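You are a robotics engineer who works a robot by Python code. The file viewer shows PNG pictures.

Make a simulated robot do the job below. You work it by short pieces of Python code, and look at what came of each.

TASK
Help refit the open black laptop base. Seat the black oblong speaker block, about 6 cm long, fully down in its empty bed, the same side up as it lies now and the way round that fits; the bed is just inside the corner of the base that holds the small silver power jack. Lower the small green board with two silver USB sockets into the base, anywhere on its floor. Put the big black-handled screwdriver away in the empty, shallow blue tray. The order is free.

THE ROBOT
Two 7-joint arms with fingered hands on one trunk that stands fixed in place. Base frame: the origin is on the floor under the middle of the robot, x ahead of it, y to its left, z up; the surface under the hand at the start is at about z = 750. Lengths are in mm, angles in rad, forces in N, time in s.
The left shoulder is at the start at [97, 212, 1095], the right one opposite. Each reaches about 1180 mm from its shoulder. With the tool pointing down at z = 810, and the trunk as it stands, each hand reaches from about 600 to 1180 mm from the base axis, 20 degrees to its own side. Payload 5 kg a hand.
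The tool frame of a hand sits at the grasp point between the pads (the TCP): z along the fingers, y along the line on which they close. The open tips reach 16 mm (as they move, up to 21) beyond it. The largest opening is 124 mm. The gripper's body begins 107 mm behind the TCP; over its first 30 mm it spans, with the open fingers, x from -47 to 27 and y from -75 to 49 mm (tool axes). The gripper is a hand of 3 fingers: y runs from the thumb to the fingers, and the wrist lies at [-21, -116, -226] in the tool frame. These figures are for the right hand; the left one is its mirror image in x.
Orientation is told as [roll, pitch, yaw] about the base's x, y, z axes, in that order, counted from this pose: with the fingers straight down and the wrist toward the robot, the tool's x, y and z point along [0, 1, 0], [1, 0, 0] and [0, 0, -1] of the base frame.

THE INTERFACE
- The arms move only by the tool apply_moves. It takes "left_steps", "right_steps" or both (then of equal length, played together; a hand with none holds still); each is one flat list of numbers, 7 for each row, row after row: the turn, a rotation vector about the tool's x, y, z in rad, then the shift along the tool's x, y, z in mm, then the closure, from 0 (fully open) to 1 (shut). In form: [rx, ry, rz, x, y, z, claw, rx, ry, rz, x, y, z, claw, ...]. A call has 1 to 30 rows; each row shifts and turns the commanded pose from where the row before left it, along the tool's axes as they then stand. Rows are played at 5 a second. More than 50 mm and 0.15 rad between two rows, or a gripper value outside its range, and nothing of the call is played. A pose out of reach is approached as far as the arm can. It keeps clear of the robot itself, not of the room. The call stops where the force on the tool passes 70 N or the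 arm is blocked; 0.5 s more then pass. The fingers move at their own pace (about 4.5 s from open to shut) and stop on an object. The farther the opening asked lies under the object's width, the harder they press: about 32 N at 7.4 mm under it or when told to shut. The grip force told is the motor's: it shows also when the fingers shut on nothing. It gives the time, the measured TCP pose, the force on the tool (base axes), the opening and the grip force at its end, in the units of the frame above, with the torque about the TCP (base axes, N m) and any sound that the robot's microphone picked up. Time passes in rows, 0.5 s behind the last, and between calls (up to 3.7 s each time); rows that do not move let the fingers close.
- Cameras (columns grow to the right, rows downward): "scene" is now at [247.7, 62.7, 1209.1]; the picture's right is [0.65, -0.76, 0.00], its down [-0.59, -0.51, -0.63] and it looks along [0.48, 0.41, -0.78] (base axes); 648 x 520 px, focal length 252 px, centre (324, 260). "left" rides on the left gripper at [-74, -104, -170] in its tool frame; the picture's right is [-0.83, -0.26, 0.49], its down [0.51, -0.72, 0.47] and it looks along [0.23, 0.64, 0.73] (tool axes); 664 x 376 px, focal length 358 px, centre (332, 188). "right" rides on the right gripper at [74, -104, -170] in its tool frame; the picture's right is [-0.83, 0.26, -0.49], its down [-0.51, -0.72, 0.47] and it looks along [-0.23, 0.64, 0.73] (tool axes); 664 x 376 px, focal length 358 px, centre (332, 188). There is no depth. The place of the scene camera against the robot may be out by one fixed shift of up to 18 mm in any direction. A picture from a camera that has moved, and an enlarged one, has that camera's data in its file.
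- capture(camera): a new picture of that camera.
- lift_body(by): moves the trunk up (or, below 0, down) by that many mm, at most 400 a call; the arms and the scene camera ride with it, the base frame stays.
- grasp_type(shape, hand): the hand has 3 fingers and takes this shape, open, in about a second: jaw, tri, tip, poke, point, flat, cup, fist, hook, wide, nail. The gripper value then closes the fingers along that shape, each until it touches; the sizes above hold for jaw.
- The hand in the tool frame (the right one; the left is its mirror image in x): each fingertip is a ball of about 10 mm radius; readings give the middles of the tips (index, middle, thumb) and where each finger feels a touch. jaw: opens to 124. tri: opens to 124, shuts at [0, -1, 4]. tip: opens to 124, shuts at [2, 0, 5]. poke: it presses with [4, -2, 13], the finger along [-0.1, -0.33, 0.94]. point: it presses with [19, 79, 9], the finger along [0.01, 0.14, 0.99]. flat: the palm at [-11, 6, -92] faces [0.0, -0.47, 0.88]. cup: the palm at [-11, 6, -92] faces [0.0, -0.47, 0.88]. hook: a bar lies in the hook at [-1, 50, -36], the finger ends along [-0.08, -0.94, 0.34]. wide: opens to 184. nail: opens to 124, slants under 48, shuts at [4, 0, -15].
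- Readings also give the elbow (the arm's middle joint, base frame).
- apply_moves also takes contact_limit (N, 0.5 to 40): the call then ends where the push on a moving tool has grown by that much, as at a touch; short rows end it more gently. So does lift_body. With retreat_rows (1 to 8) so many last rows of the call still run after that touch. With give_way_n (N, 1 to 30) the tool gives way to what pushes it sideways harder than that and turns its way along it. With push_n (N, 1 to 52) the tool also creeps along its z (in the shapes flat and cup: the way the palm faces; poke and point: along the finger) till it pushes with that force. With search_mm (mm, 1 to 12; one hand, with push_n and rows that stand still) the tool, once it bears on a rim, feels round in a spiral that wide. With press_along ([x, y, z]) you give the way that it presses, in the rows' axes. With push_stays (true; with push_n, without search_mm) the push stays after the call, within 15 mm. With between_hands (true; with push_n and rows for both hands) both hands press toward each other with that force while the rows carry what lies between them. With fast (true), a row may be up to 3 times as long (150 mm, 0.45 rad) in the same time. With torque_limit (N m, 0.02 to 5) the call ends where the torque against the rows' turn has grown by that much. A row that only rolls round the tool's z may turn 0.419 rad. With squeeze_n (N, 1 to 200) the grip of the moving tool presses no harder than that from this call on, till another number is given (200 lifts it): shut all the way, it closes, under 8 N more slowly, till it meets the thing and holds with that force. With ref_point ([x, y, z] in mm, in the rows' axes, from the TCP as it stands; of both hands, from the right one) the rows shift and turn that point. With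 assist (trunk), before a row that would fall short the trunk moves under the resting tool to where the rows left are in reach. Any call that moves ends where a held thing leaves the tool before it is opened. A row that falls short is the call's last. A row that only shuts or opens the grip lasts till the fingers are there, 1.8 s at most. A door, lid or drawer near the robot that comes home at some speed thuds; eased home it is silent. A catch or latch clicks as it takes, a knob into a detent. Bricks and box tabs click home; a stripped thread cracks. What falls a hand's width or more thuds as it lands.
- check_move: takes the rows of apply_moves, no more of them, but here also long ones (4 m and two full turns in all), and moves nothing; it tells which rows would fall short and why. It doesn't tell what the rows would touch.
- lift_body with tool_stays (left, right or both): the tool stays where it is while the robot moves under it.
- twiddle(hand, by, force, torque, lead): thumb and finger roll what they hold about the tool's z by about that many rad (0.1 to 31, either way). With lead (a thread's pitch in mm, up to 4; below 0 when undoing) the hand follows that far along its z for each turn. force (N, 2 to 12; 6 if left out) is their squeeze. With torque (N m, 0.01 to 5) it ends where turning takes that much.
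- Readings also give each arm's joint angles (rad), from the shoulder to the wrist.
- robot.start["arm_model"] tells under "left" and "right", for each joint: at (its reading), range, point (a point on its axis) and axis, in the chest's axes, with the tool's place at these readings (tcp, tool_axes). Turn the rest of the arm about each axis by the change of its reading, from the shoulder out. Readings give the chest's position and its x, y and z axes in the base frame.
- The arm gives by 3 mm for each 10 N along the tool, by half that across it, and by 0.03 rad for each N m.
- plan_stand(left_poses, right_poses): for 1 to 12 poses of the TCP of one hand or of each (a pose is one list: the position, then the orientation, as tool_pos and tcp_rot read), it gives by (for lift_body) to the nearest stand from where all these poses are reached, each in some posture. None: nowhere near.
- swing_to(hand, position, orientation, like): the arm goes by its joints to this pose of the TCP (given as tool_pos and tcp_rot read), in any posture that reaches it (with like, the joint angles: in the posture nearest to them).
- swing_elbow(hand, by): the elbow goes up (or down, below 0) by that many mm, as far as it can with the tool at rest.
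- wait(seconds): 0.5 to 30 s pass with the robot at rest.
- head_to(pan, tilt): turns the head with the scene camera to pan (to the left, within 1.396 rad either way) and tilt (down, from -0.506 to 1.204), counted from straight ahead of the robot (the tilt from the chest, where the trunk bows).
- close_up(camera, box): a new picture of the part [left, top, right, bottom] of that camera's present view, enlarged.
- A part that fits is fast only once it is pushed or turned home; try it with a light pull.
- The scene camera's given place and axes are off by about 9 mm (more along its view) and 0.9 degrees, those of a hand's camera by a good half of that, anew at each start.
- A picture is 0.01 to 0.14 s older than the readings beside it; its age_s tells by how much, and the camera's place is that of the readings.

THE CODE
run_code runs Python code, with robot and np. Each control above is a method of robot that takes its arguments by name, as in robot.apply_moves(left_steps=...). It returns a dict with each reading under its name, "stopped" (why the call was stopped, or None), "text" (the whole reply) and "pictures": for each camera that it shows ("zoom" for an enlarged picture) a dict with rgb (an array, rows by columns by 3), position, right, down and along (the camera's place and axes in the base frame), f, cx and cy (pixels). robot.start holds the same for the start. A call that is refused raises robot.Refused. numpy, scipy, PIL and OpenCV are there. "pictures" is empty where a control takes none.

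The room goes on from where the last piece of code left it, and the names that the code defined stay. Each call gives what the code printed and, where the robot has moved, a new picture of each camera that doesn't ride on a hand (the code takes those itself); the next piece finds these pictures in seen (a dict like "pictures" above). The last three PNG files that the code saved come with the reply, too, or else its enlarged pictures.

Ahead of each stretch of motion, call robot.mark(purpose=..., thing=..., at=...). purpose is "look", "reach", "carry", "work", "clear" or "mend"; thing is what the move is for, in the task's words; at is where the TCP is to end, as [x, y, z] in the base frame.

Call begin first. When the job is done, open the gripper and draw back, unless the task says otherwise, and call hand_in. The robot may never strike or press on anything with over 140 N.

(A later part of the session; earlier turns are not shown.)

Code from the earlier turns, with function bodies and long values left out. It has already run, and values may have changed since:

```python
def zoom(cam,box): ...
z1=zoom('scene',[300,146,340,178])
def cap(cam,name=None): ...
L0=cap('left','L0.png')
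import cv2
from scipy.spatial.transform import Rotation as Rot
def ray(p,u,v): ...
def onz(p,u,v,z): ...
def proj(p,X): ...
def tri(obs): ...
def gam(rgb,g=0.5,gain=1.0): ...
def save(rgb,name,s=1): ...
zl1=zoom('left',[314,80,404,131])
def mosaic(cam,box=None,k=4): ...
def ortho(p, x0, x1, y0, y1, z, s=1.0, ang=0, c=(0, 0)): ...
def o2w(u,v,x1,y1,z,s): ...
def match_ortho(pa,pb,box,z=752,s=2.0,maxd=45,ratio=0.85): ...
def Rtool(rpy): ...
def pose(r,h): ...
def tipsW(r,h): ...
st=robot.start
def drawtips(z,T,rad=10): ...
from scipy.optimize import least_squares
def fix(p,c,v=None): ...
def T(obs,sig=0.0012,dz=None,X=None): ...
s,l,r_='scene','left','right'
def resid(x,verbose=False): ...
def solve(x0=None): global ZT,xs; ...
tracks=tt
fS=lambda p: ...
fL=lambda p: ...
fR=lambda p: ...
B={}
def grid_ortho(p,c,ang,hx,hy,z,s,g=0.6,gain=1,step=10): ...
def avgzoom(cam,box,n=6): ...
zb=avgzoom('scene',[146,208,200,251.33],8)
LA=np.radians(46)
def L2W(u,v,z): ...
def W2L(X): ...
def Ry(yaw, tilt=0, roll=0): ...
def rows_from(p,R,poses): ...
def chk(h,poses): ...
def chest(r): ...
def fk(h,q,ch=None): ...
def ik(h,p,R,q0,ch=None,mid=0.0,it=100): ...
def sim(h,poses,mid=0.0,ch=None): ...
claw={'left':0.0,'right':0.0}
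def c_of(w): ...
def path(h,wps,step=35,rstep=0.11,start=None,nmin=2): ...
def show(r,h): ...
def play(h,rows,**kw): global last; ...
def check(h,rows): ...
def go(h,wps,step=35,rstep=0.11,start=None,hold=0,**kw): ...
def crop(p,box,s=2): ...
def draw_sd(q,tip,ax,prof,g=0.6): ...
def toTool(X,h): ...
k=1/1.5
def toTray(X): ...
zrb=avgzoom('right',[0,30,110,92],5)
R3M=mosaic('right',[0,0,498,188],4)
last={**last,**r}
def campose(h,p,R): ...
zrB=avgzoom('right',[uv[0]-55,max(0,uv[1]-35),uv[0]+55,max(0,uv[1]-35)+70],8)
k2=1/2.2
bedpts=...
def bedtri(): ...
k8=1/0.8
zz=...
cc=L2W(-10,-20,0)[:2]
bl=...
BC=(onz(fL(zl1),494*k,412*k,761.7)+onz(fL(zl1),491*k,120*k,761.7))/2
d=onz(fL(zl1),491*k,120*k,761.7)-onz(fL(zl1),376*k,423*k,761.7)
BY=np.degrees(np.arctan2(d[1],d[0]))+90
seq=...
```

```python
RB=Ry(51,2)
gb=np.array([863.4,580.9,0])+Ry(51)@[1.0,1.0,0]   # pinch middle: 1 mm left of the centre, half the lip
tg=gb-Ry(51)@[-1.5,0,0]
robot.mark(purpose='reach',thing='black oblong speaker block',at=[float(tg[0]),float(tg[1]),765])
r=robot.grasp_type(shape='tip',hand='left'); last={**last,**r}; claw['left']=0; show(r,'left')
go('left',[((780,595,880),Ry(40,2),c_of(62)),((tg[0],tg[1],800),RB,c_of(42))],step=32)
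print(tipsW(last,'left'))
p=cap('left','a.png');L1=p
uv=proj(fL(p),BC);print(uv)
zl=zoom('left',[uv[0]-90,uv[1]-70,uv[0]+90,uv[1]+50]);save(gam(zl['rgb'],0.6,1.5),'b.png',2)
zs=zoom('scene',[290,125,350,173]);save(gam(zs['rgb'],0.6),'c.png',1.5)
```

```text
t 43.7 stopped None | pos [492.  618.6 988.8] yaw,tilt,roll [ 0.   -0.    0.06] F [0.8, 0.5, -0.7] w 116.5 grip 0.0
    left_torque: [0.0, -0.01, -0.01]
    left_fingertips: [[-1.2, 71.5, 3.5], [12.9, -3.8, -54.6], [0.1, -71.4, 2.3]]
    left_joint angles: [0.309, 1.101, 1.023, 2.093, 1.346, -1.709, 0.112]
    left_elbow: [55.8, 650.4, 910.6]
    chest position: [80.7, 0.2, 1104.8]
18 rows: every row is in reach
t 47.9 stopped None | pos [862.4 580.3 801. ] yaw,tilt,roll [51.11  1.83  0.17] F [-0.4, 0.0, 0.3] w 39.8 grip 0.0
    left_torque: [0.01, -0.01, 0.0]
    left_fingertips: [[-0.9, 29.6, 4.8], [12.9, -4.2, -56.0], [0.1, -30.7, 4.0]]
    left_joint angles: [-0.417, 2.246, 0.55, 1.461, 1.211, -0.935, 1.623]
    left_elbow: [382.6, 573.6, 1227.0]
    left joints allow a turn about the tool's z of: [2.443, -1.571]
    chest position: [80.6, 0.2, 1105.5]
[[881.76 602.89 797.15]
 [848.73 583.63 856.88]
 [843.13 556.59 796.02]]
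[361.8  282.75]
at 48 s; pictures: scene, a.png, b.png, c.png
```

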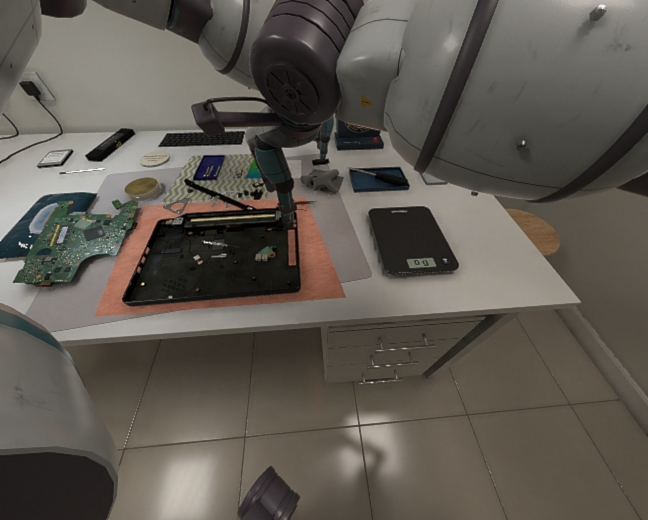

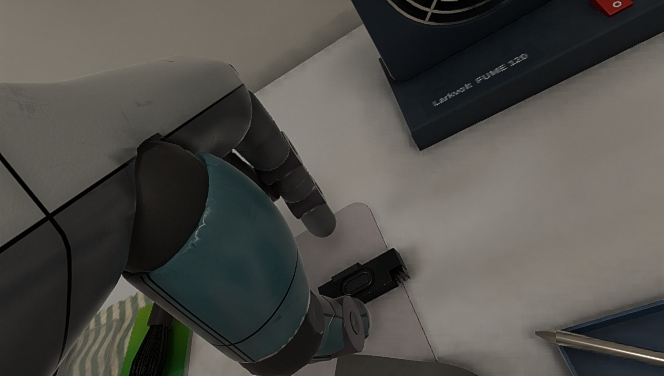

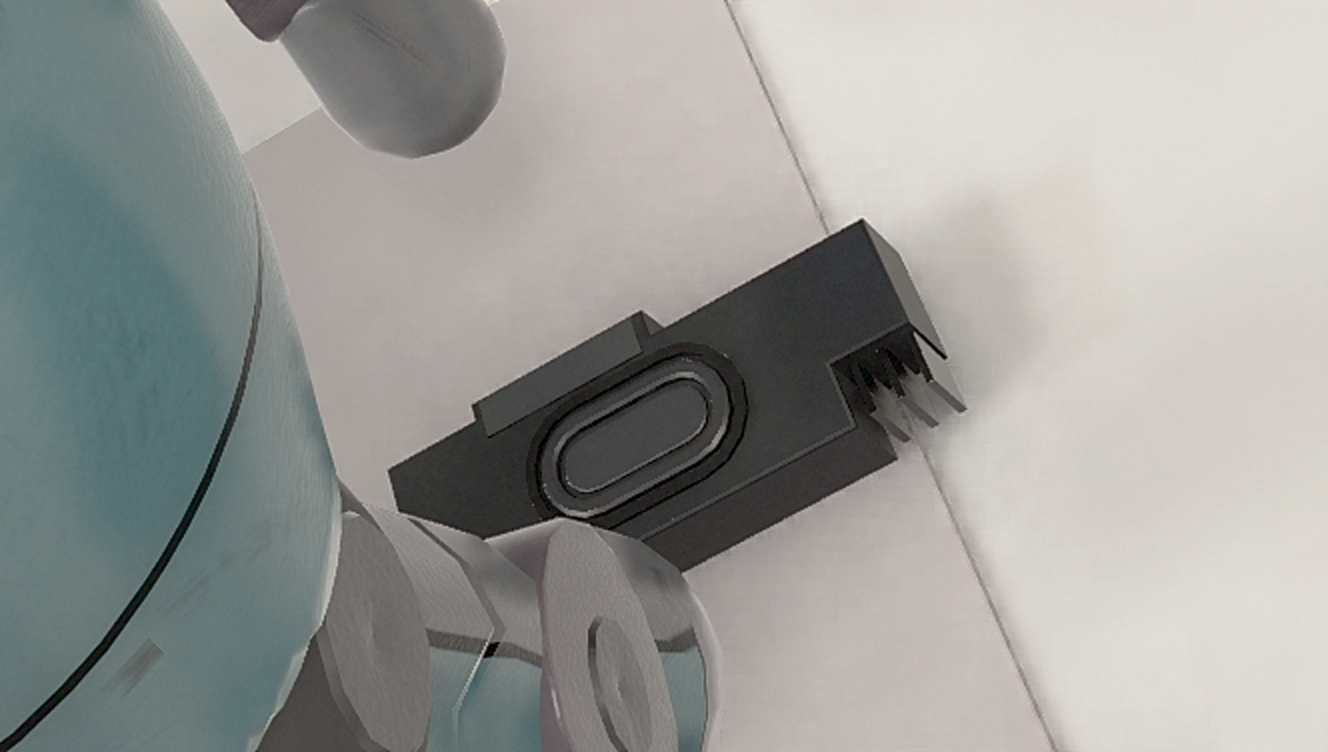

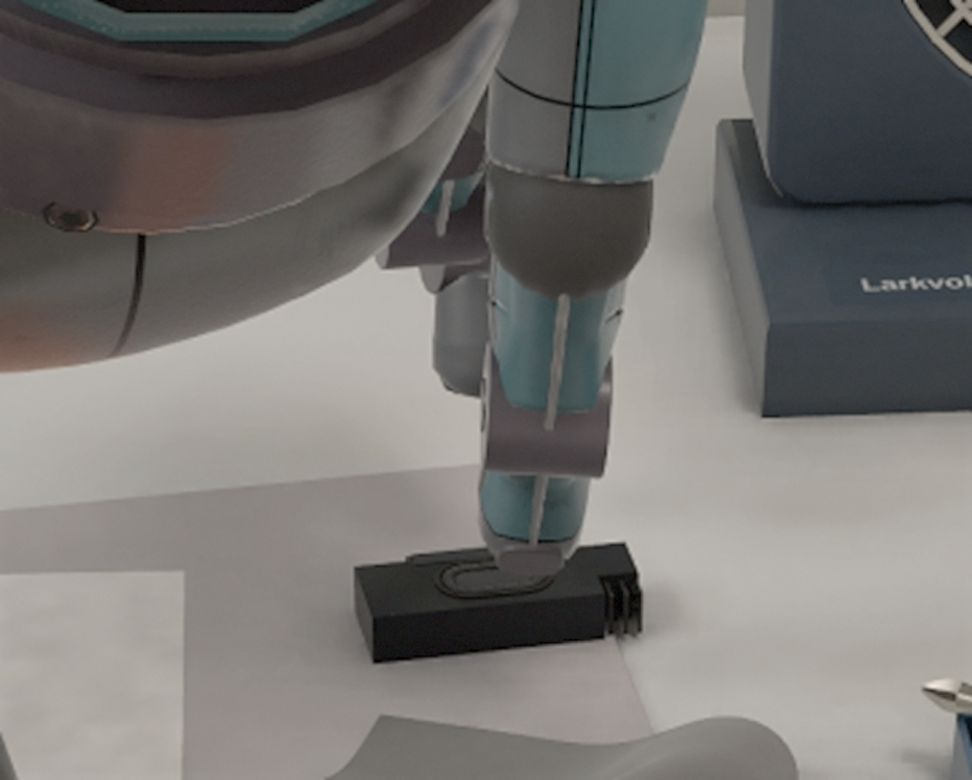

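```python
zlB=zl
T([(s,z1,466,208),(l,zl1,491*k,120*k),(l,zlB,863/2,219/2),(r_,zrb,636/2,256/2)])
T([(s,z1,197,232),(l,zl1,376*k,423*k),(l,zlB,388/2,471/2)])
T([(s,z1,445,303),(l,zl1,612*k,196*k),(l,zlB,897/2,459/2),(r_,zrb,404/2,654/2)],dz=0.2)
tracks[1]['obs'].append((l,L1,420,150))
solve(xs)
for n,(u,v,z_) in dict(FR=(863,219,761.7),FL=(388,471,761.7),nE=(910,321,761.7),notch=(833,362,761.7),NR=(855,429,761.7),botNR=(897,459,751.3),botE=(947,358,751.3),lipR=(641,311,762.7),lipL=(472,406,762.7),lipRf=(640,352,761.7),lipLf=(490,437,761.7)).items():
    X=onz(fL(zlB),u/2,v/2,z_);print(n,X,(X-BC)@Ry(51))
# block frame: x back, y left, z up from its underside
HL,HW,HH=28.75,10.15,10.4
BM=dict(FL=(HW,HL,HH),FR=(HW,-HL,HH),nE=(-2.6,-HL,HH),notch=(-2.6,-HL+8.8,HH),NR=(-HW,-HL+8.8,HH),NL=(-HW,HL,HH))
for n in list(BM): BM['b'+n]=(BM[n][0],BM[n][1],0)
BM.update(lipL=(HW+1.0,14.5,HH+1),lipR=(HW+1.0,-5.0,HH+1))
BM={n:np.array(v) for n,v in BM.items()}
def draw_block(q,c,R,g=0.6,gain=1.5,sc=2,col=(255,0,0),im=None):
    if im is None: im=cv2.resize(gam(q['rgb'],g,gain),None,fx=sc,fy=sc,interpolation=cv2.INTER_CUBIC)
    P={n:tuple(np.round(proj(q,c+R@v)*sc*16-8).astype(int)) for n,v in BM.items()}
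    o=['FL','FR','nE','notch','NR','NL']
    for i,n in enumerate(o):
        for a,b in ((n,o[(i+1)%6]),('b'+n,'b'+o[(i+1)%6]),(n,'b'+n)): cv2.line(im,P[a],P[b],col,1,cv2.LINE_AA,4)
    cv2.line(im,P['lipL'],P['lipR'],col,1,cv2.LINE_AA,4)
    return im
Rb0=Rot.from_euler('z',51,degrees=True).as_matrix()
save(draw_block(fL(zlB),np.array([863.4,580.9,751.3]),Rb0),'a.png')
print(toTool(L1['position'],'left'),(L0['position']-pose(st,'left')[0])@pose(st,'left')[1])
```

```text
[[  7.92 -10.34   9.94  -1.37  13.32  -0.14]
 [ -3.42   1.41  10.37   2.16  -0.63  -5.  ]
 [ -1.35  -0.8   -6.12   5.75  -6.66  -6.03]] 751.8283020033754 32.83679343919664
[[1.45 0.88 0.88 1.23 1.81 0.99]
 [0.72 0.81 0.87 1.95 1.53 1.67]
 [0.71 0.59 0.7  1.23 1.56 1.32]] 0.6908441906992919
FR [892.07 571.87 761.7 ] [-27.86  10.75   0.  ]
FL [846.67 608.66 761.7 ] [30.56 10.77  0.  ]
nE [884.55 562.16 761.7 ] [-28.13  -1.52   0.  ]
notch [877.73 567.53 761.7 ] [-19.45  -1.65   0.  ]
NR [872.82 562.18 761.7 ] [-19.01  -8.89   0.  ]
botNR [873.12 562.08 751.3 ] [-19.3   -8.78  10.4 ]
botE [884.38 562.14 751.3 ] [-28.01  -1.64  10.4 ]
lipR [873.8  589.37 762.7 ] [-2.66 12.85 -1.  ]
lipL [856.92 602.39 762.7 ] [18.66 12.35 -1.  ]
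lipRf [870.08 587.75 761.7 ] [-0.78  9.25  0.  ]
lipLf [855.08 599.14 761.7 ] [18.04  8.67  0.  ]
[ -74.04 -103.43 -170.12] [ -74.03 -104.7  -168.97]
at 48 s; pictures: a.png
```

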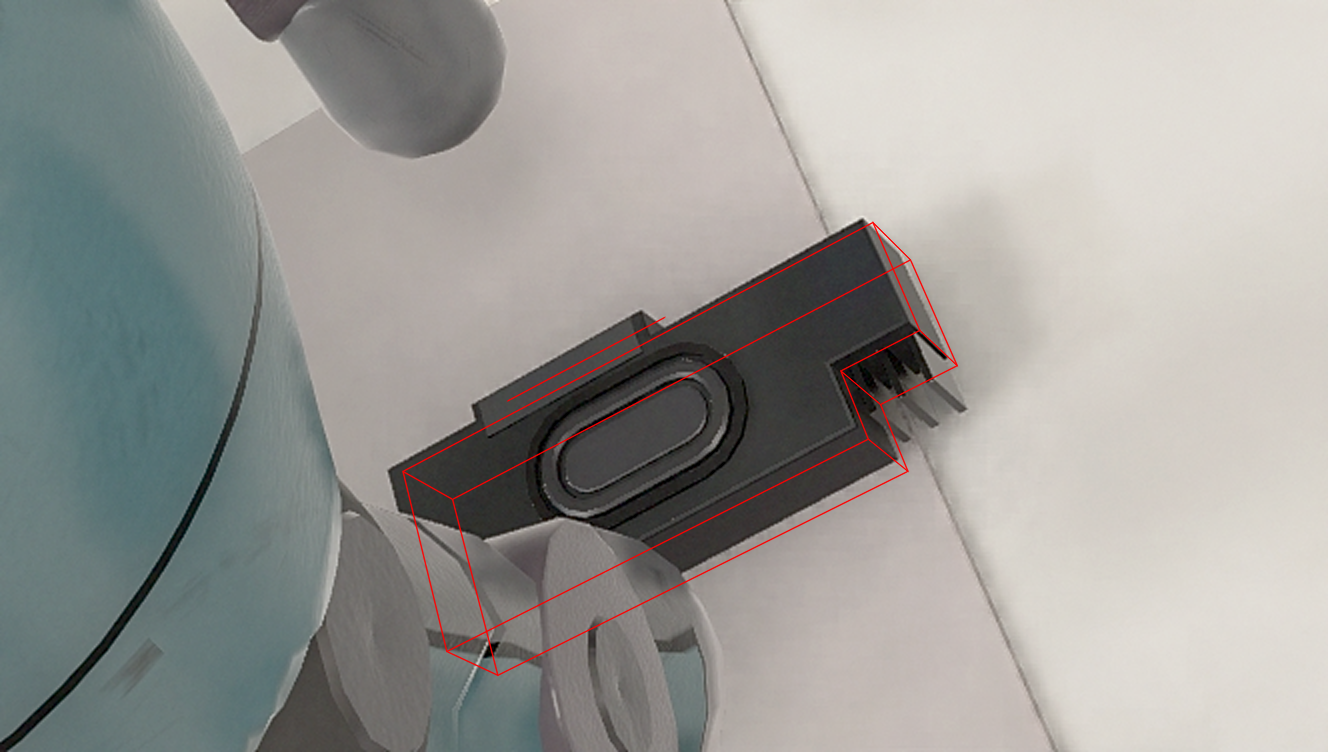

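```python
print(toTool(onz(fL(zlB),412/2,62/2,797),'left'))
p0,R_=pose(last,'left');c=claw['left']
tg=p0[:2]+[-0.4,4.5]
robot.mark(purpose='reach',thing='black oblong speaker block',at=[float(tg[0]),float(tg[1]),766])
go('left',[((tg[0],tg[1],780),Ry(51,1.5),c),((tg[0],tg[1],762),Ry(51,1.5),c)],step=4,contact_limit=2.0)
print(tipsW(last,'left'))
zl=zoom('left',[270,185,436,305]);save(gam(zl['rgb'],0.6,1.5),'b.png',2)
zs=zoom('scene',[300,140,345,176]);save(gam(zs['rgb'],0.6),'c.png',1.5)
```

```text
[-0.42 30.47  4.98]
13 rows: every row is in reach
t 50.7 stopped stopped in row 12 (left hand): the force on the tool changed by as much as was asked; the commanded pose now lies on the row's line, as far along as the tool got | pos [861.  587.2 768.2] yaw,tilt,roll [51.28  1.72 -0.23] F [-0.7, 0.1, -0.3] w 39.6 grip 0.0
    left_torque: [-0.01, -0.02, 0.01]
    left_fingertips: [[-0.9, 29.6, 4.8], [12.9, -4.2, -56.0], [-0.6, -32.0, 4.2]]
    left_joint angles: [-0.468, 2.243, 0.546, 1.443, 1.182, -0.89, 1.658]
    left_elbow: [390.6, 575.8, 1214.8]
    left joints allow a turn about the tool's z of: [0.698, -1.571]
    chest position: [80.4, 0.1, 1105.5]
    stopped in row 12 (left hand): the force on the tool changed by as much as was asked; the commanded pose now lies on the row's line, as far along as the tool got
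[[880.31 609.82 764.29]
 [847.08 590.82 824.  ]
 [841.55 561.96 763.04]]
at 51 s; pictures: scene, b.png, c.png
```

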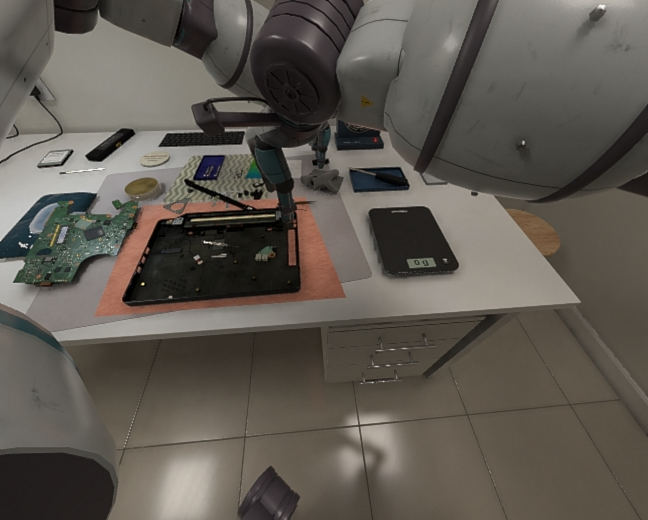

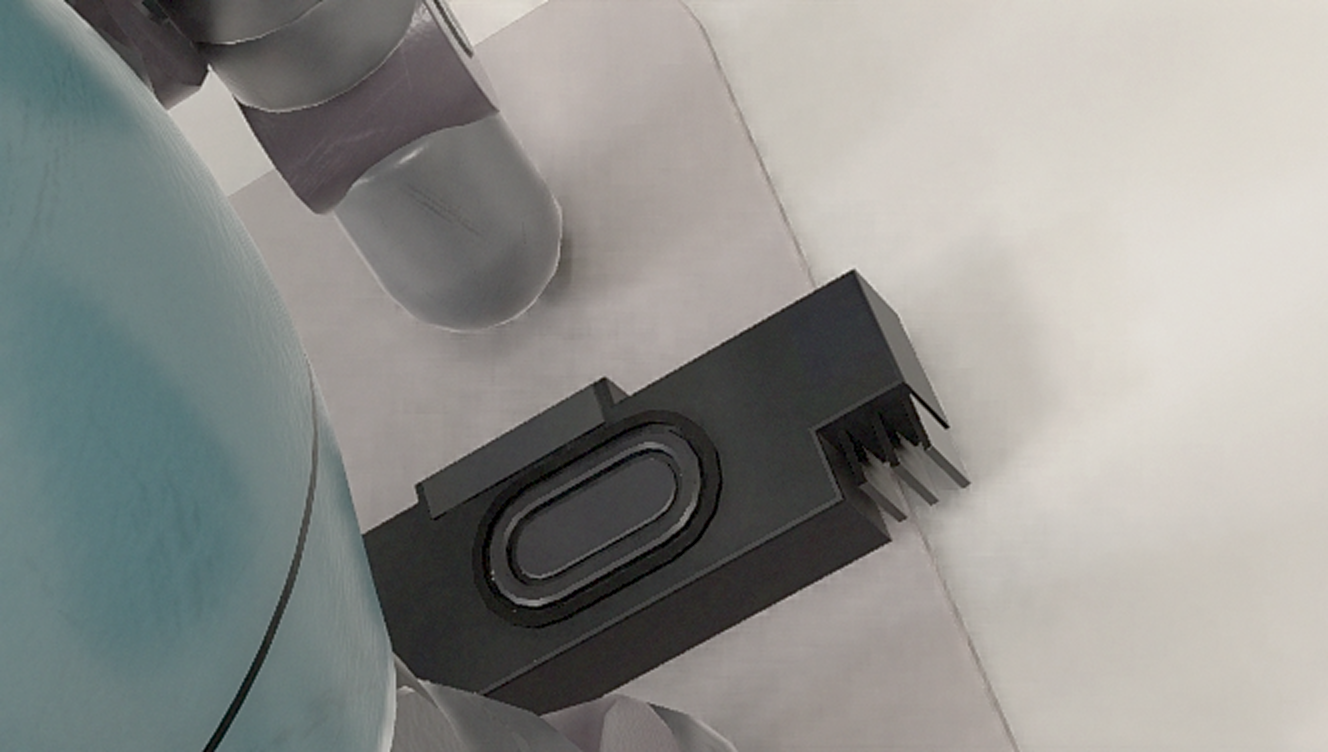

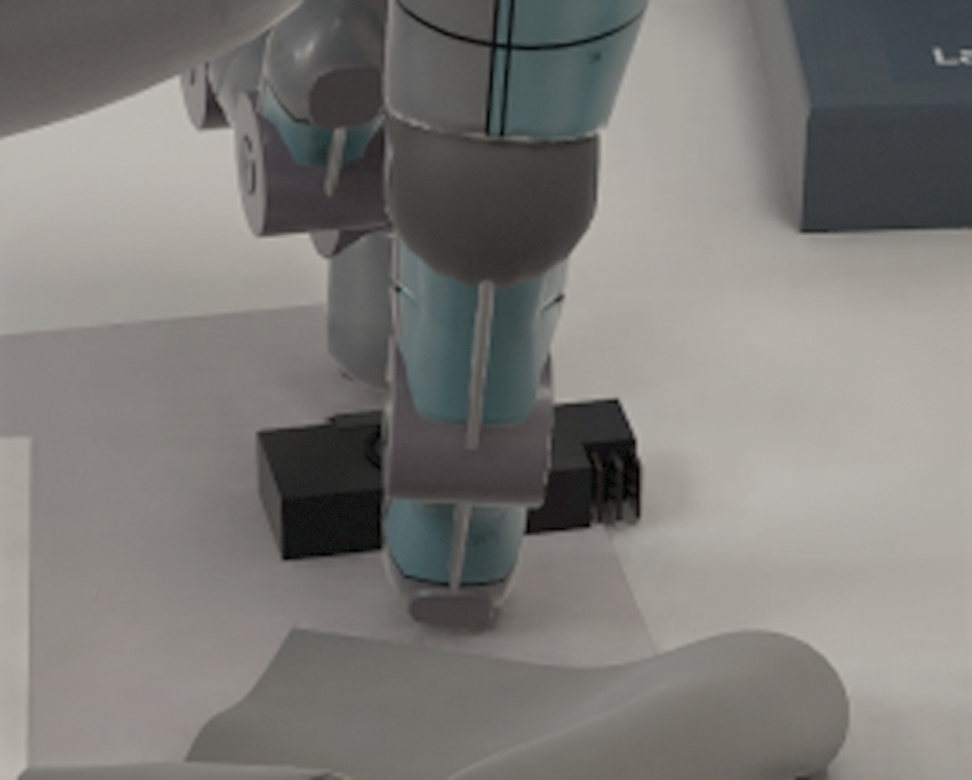

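```python
HL,HW,HH=29.0,10.0,10.5
BM=dict(FL=(HW,HL,HH),FR=(HW,-HL,HH),nE=(-2.5,-HL,HH),notch=(-2.5,-HL+8.8,HH),NR=(-HW,-HL+8.8,HH),NL=(-HW,HL,HH))
for n in list(BM): BM['b'+n]=(BM[n][0],BM[n][1],0)
BM.update(lipL=(HW+1.7,17,HH+1),lipR=(HW+1.7,-3.0,HH+1))
BM={n:np.array(v) for n,v in BM.items()}
def fit_block(obs,c0,R0_,wr=0.0):
    def f(x):
        R=R0_@Rot.from_rotvec(x[3:]).as_matrix()
        return np.r_[np.concatenate([(proj(q,x[:3]+R@BM[n])-[u,v])/q['f']*np.linalg.norm(x[:3]-q['position']) for q,n,u,v in obs]),wr*x[3:]]
    sol=least_squares(f,np.r_[c0,0,0,0]); print('rms mm',np.sqrt(np.mean(sol.fun**2)).round(3))
    return sol.x[:3],R0_@Rot.from_rotvec(sol.x[3:]).as_matrix()
q=fL(zl)
cB,RBk=fit_block([(q,n,u/2,v/2) for n,(u,v) in dict(FR=(855,269),nE=(904,381),notch=(816,431),NR=(840,501),bNR=(892,540),bnE=(950,429)).items()],np.array([863,582,751.5]),Rb0,20)
print(cB,Rot.from_matrix(RBk).as_euler('ZYX',degrees=True),'in tool',toTool(cB+[0,0,HH],'left'),toTool(zl['position'],'left'))
print(toTool(onz(q,855/2,269/2,762.3),'left'),toTool(onz(q,460/2,230/2,764.3),'left'))
save(draw_block(q,cB,RBk),'a.png')
```

```text
rms mm 0.158
[864.18 583.84 748.8 ] [50.78  0.26 -0.32] in tool [-4.54 -0.9   8.9 ] [ -72.93 -103.75 -170.4 ]
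[-34.1    7.11   6.25] [ 0.25 32.01  4.86]
at 51 s; pictures: a.png
```

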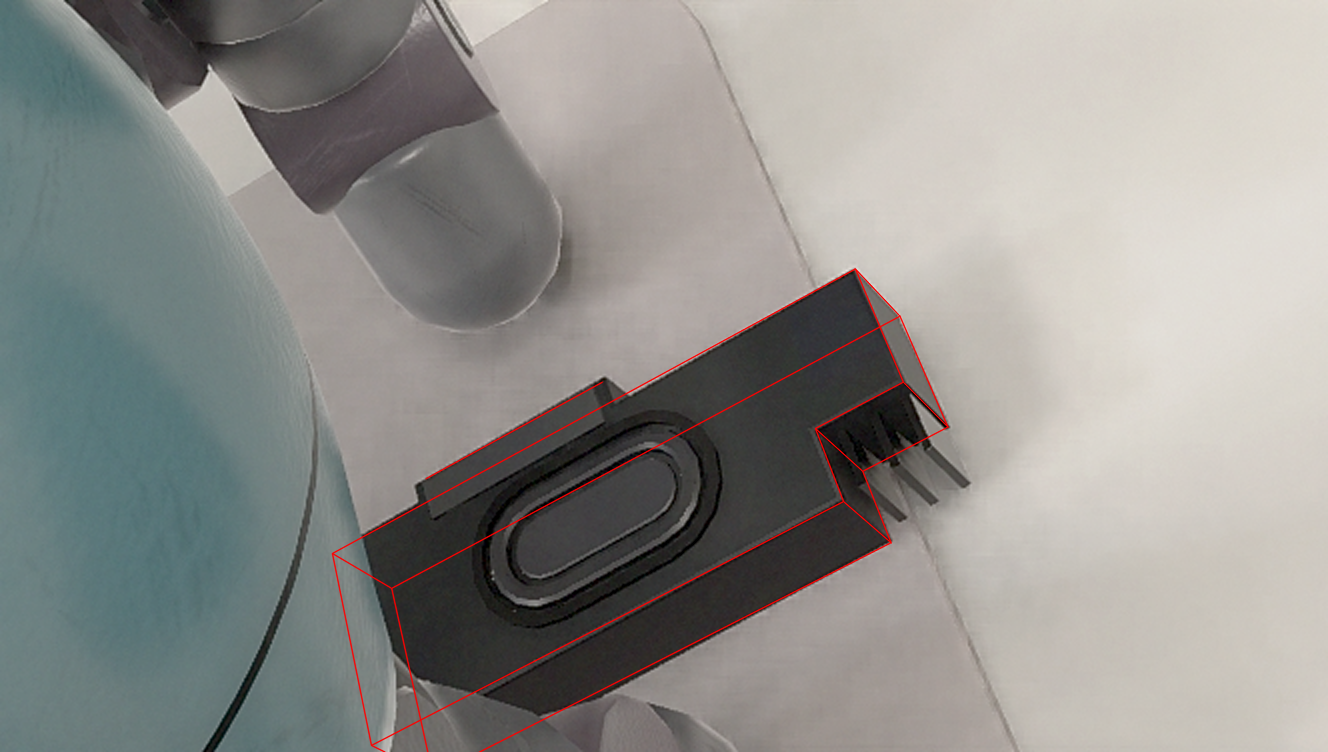

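```python
play('left',[[0,0,0,-1.2,-0.7,0,c_of(36)],[0,0,0,-1.0,-0.7,0,c_of(30)],[0,0,0,0,0,0,c_of(8)],[0,0,0,0,0,0,c_of(8)]],squeeze_n=12)
print(tipsW(last,'left'))
zl=zoom('left',[270,185,436,305]);save(gam(zl['rgb'],0.6,1.5),'b.png',2); zlG=zl
zs=zoom('scene',[300,140,345,176]);save(gam(zs['rgb'],0.6),'c.png',1.5)
```

```text
t 53.1 stopped None | pos [863.  584.2 769.8] yaw,tilt,roll [51.28  1.72 -0.23] F [-0.6, 0.3, 0.4] w 16.0 grip 12.5
    left_mean force: [-0.18, -0.11, 0.76]
    left_torque: [0.01, -0.02, 0.0]
    left_fingertips: [[-2.6, 18.2, 4.1], [12.0, -5.3, -65.7], [-0.2, -18.8, 2.5]]
    left_touch: [[-1.9, 10.9, 7.1], -, [-0.6, -11.1, 7.6]]
    left_joint angles: [-0.469, 2.25, 0.55, 1.442, 1.183, -0.892, 1.662]
    left_elbow: [390.5, 573.7, 1212.5]
    left joints allow a turn about the tool's z of: [0.698, -1.571]
    chest position: [80.5, 0.1, 1105.5]
[[876.5  596.85 766.26]
 [848.89 586.2  835.26]
 [851.46 569.47 766.74]]
at 53 s; pictures: scene, b.png, c.png
```

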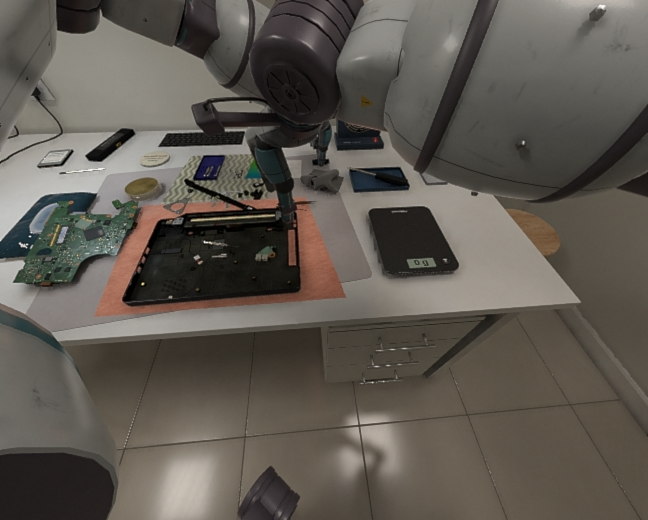

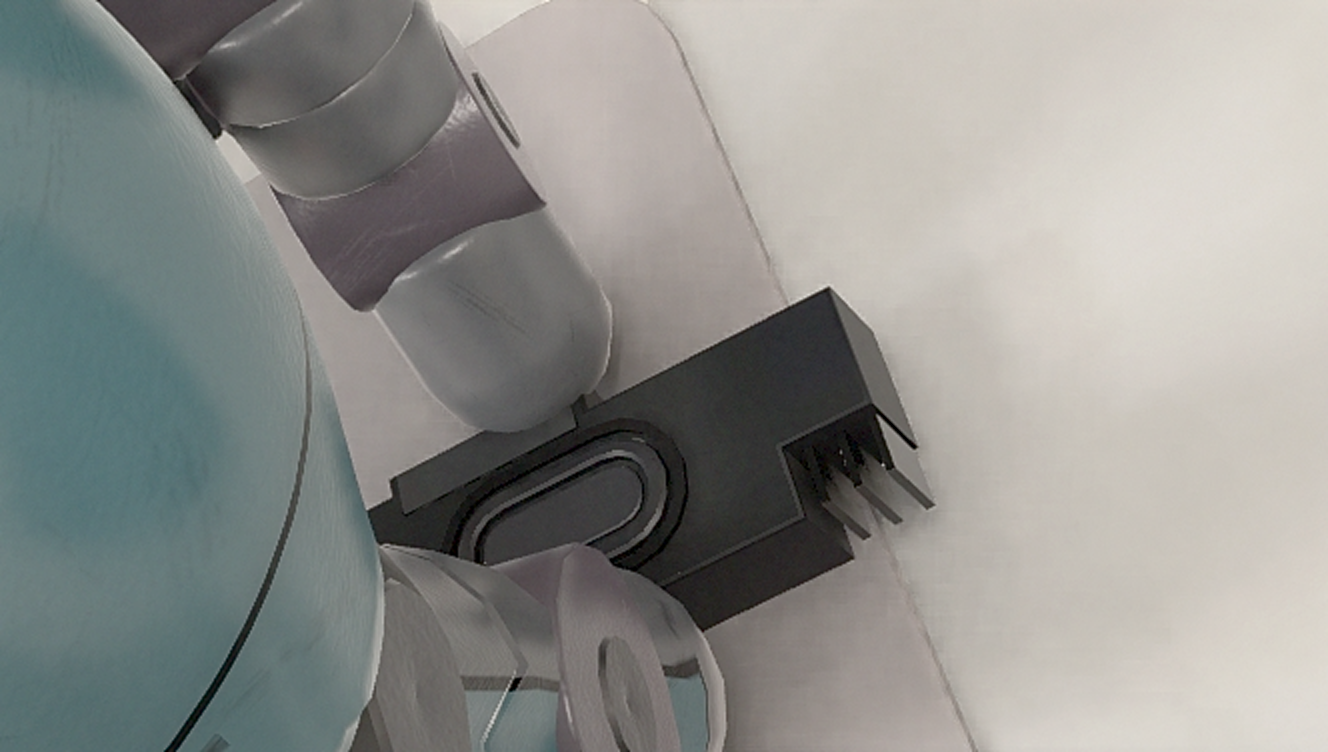

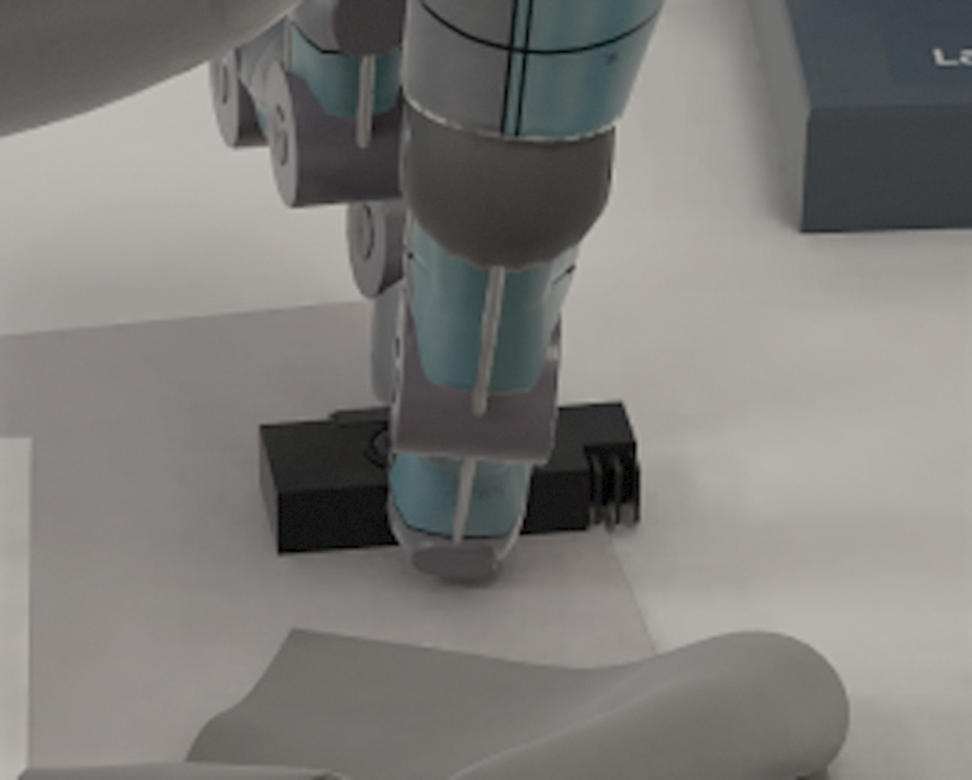

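```python
robot.mark(purpose='carry',thing='black oblong speaker block',at=[float(a) for a in L2W(-14,-21,779)])
c=claw['left']
play('left',[[0,0,0,0,0,-3,c],[0,0,0,0,0,-5,c],[0,0,0,0,0,-4,c]])
zl=zoom('left',[270,185,436,305]);save(gam(zl['rgb'],0.6,1.5),'b.png',2); zlG2=zl
zs=zoom('scene',[300,140,345,176]);save(gam(zs['rgb'],0.6),'c.png',1.5)
```

```text
t 54.1 stopped None | pos [863.3 584.5 780.1] yaw,tilt,roll [51.22  1.72 -0.29] F [-0.4, -0.1, -0.7] w 16.0 grip 11.7
    left_torque: [-0.02, 0.01, 0.02]
    left_fingertips: [[-2.6, 18.2, 4.1], [12.5, -4.0, -70.8], [-0.2, -18.8, 2.5]]
    left_touch: [[-2.0, 10.8, 8.2], -, [0.4, -11.2, 6.6]]
    left_joint angles: [-0.45, 2.244, 0.55, 1.447, 1.192, -0.904, 1.646]
    left_elbow: [388.5, 573.1, 1217.5]
    left joints allow a turn about the tool's z of: [0.698, -1.571]
    chest position: [80.6, 0.2, 1105.5]
at 54 s; pictures: scene, b.png, c.png
```

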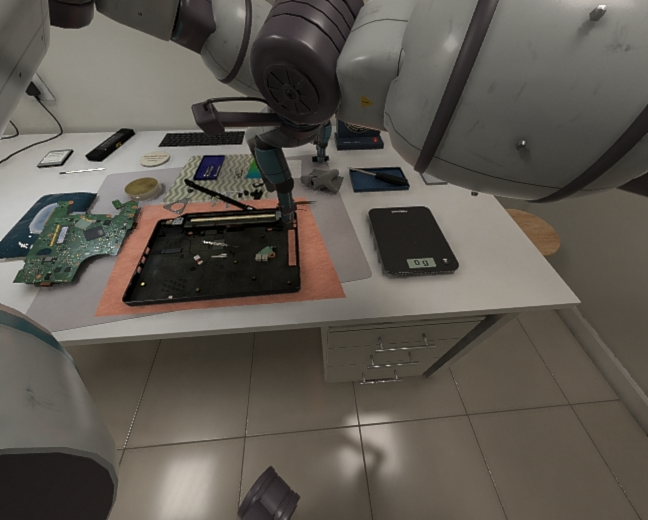

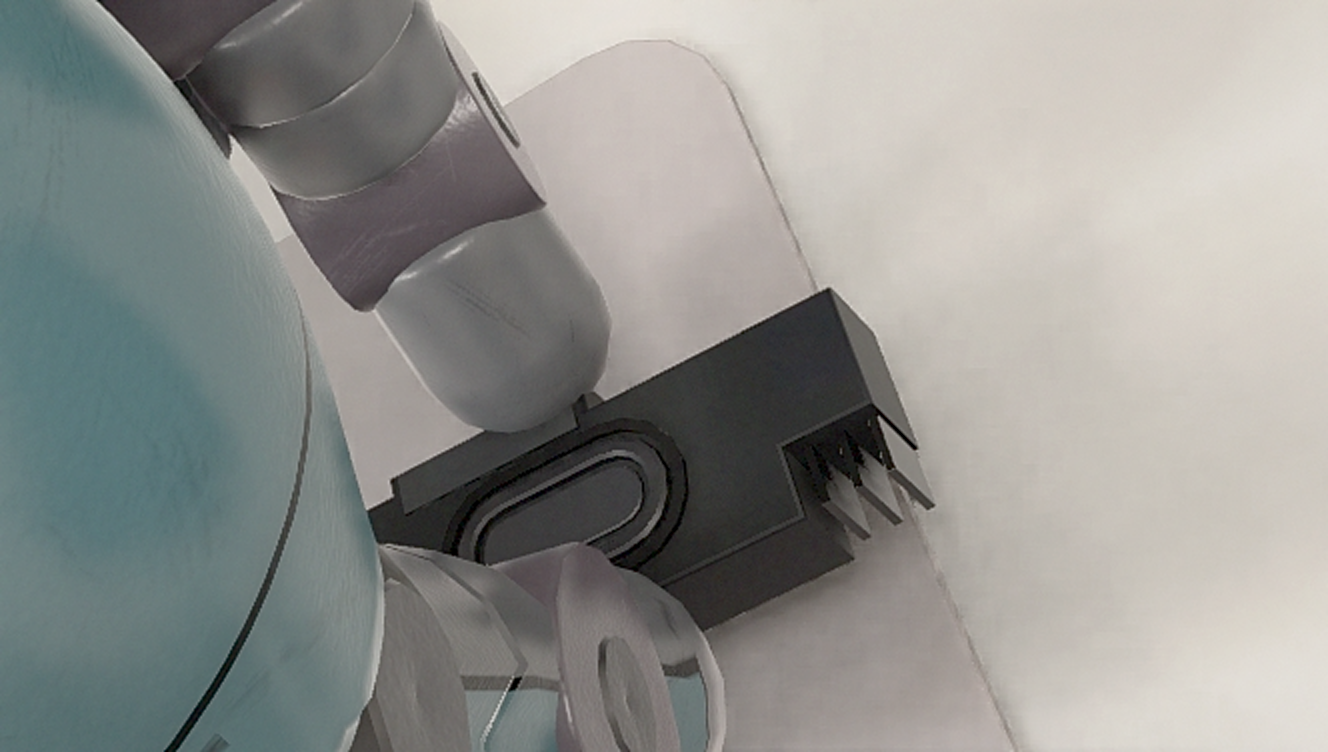

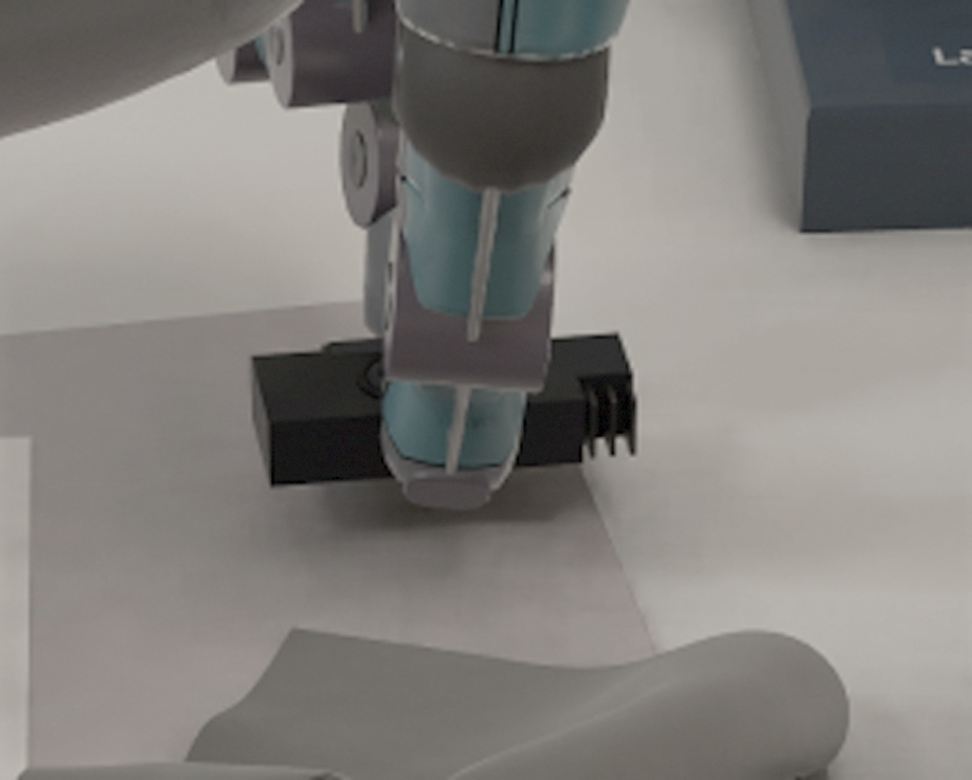

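```python
q=fL(zlG2); qs=fS(zs)
inhand=dict(FR=(830,288),nE=(872,404),notch=(782,447),NR=(802,519),bNR=(855,560),bnE=(918,449))
cB,RBk=fit_block([(q,n,u/2,v/2) for n,(u,v) in inhand.items()]+[(q,'lipL',391/2,482/2),(q,'lipR',581/2,394/2)],np.array([863,582,762]),Rb0,2)
print(cB,Rot.from_matrix(RBk).as_euler('ZYX',degrees=True),toTool(cB,'left'))
c2,R2=fit_block([(qs,n,u*k,v*k) for n,(u,v) in dict(FL=(251,357),FR=(618,334),NL=(270,422),bNL=(272,485),bNR=(583,462),NR=(583,403)).items()],np.array([863,582,762]),Rb0,2)
print(c2,Rot.from_matrix(R2).as_euler('ZYX',degrees=True))
p0,R_=pose(last,'left');c=claw['left']
HV=L2W(-16.5,-19.5,803)
robot.mark(purpose='carry',thing='black oblong speaker block',at=[float(a) for a in L2W(-15,-19.5,779)])
wps=[((p0[0]-15,p0[1]+4,812),R_,c),((640,645,832),Ry(49,4),c),((430,655,818),Ry(47.5,13),c),(HV,Ry(47.3,18.5),c)]
go('left',wps,step=27)
p=cap('left','a.png');L2=p
zl=avgzoom('left',[270,185,436,335],4);save(gam(zl['rgb'],0.6,2.5),'b.png',2)
zr=avgzoom('right',[92,5,202,85],4);save(gam(zr['rgb'],0.6,2.5),'c.png',2)
```

```text
rms mm 0.229
[864.01 583.54 760.85] [49.05  1.9   0.39] [-1.06 -0.88 19.23]
rms mm 0.187
[871.9  590.75 756.44] [49.79  0.66  0.65]
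26 rows: every row is in reach
t 59.6 stopped None | pos [357.  645.6 805.6] yaw,tilt,roll [47.04 18.51  0.06] F [0.0, -1.7, 0.2] w 16.1 grip 12.5
    left_torque: [0.01, -0.02, 0.01]
    left_fingertips: [[-2.6, 18.2, 4.1], [12.3, -3.1, -71.9], [-1.0, -19.6, 4.1]]
    left_touch: [[-2.2, 10.8, 8.0], -, [-1.4, -10.6, 6.9]]
    left_joint angles: [-0.25, 0.538, 1.047, 2.51, 0.449, -1.253, 0.764]
    left_elbow: [-195.7, 482.0, 828.7]
    left joints allow a turn about the tool's z of: [4.363, 0.0]
    chest position: [80.4, 0.1, 1105.4]
at 60 s; pictures: scene, a.png, b.png, c.png
```

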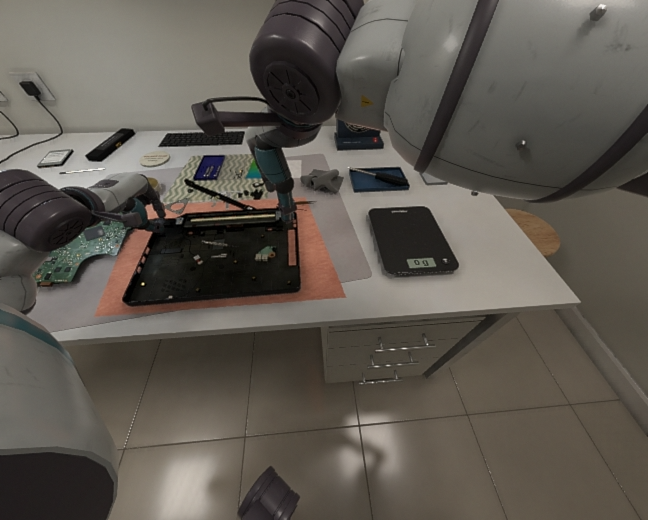

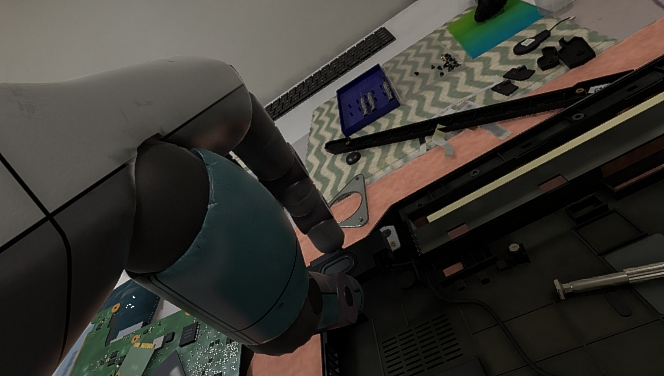

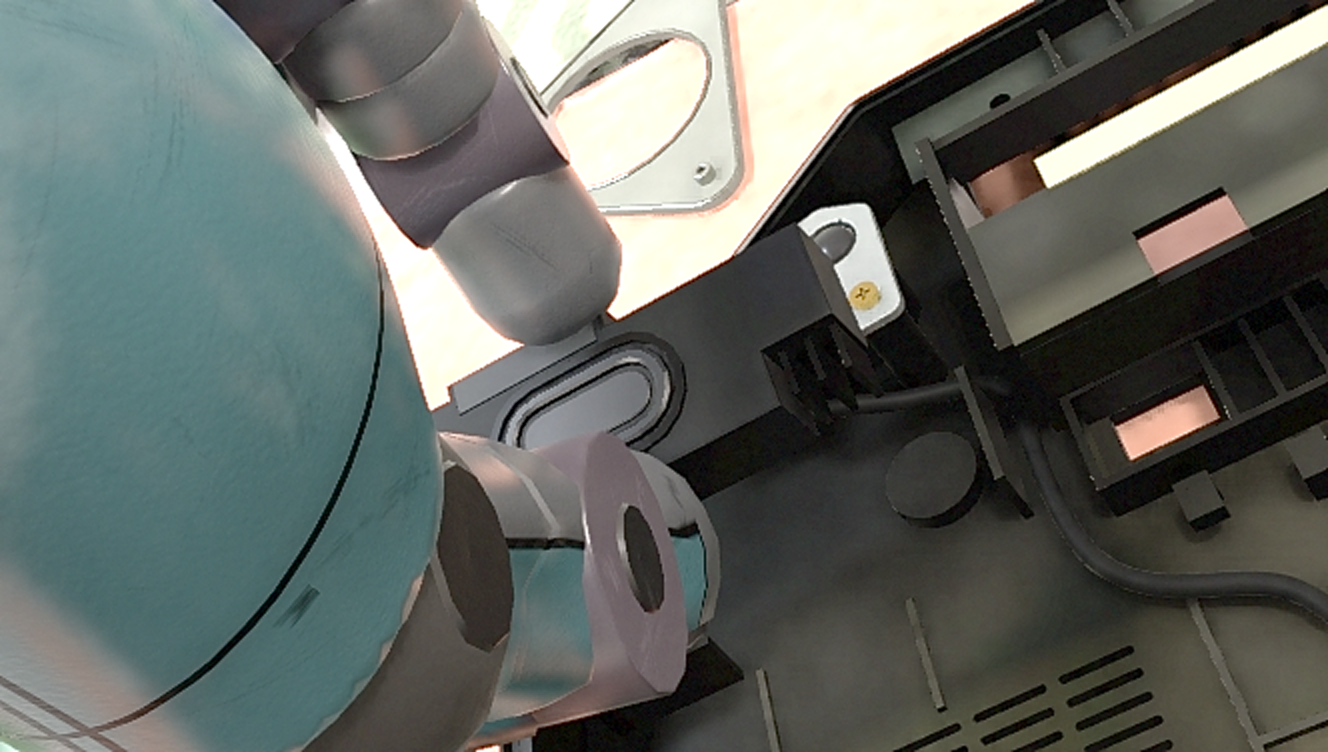

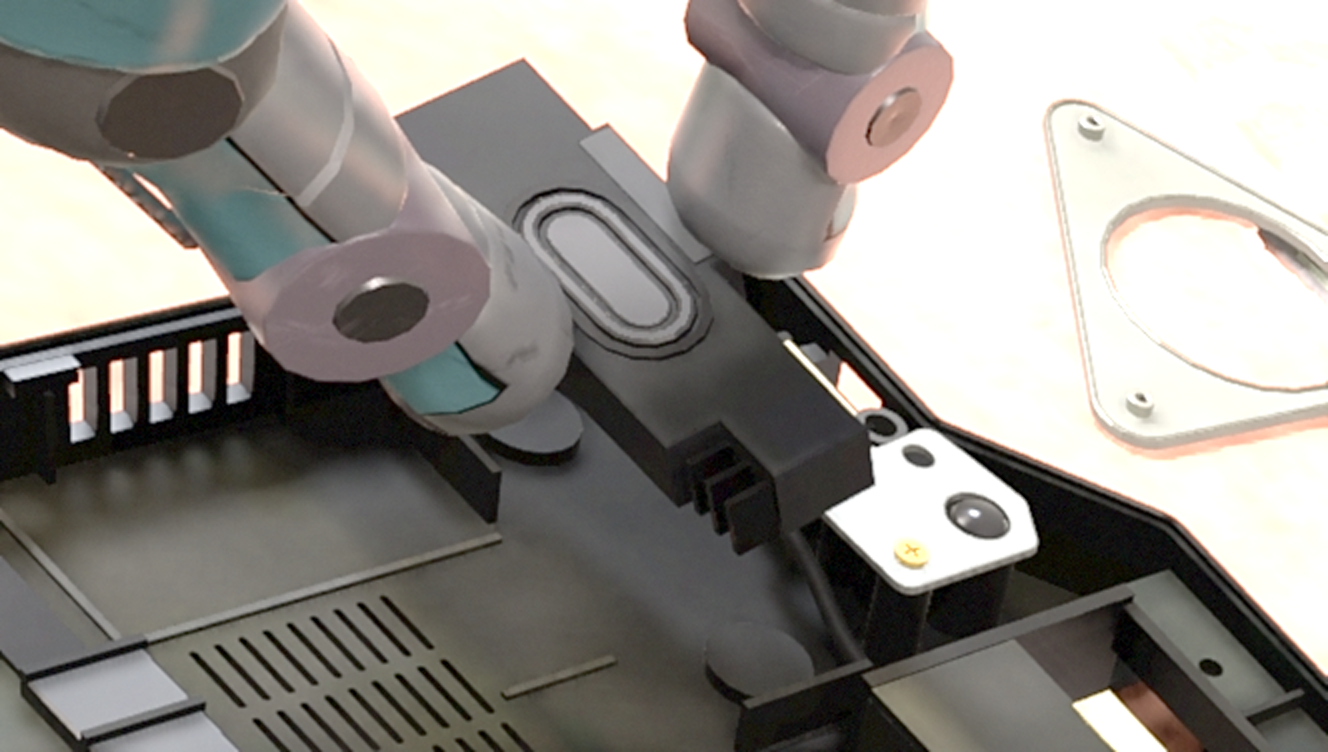

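```python
def trio():
    a=avgzoom('left',[335,220,445,320],8);b=avgzoom('right',[100,5,200,95],8);c=avgzoom('scene',[140,205,194,248],6)
    save(gam(a['rgb'],0.6,5),'a.png',2.5);save(gam(b['rgb'],0.6,4),'b.png',2.5);save(gam(c['rgb'],0.6,4),'c.png',2)
    return a,b,c
zA,zB,zC=trio()
```

```text
at 60 s; pictures: a.png, b.png, c.png
```

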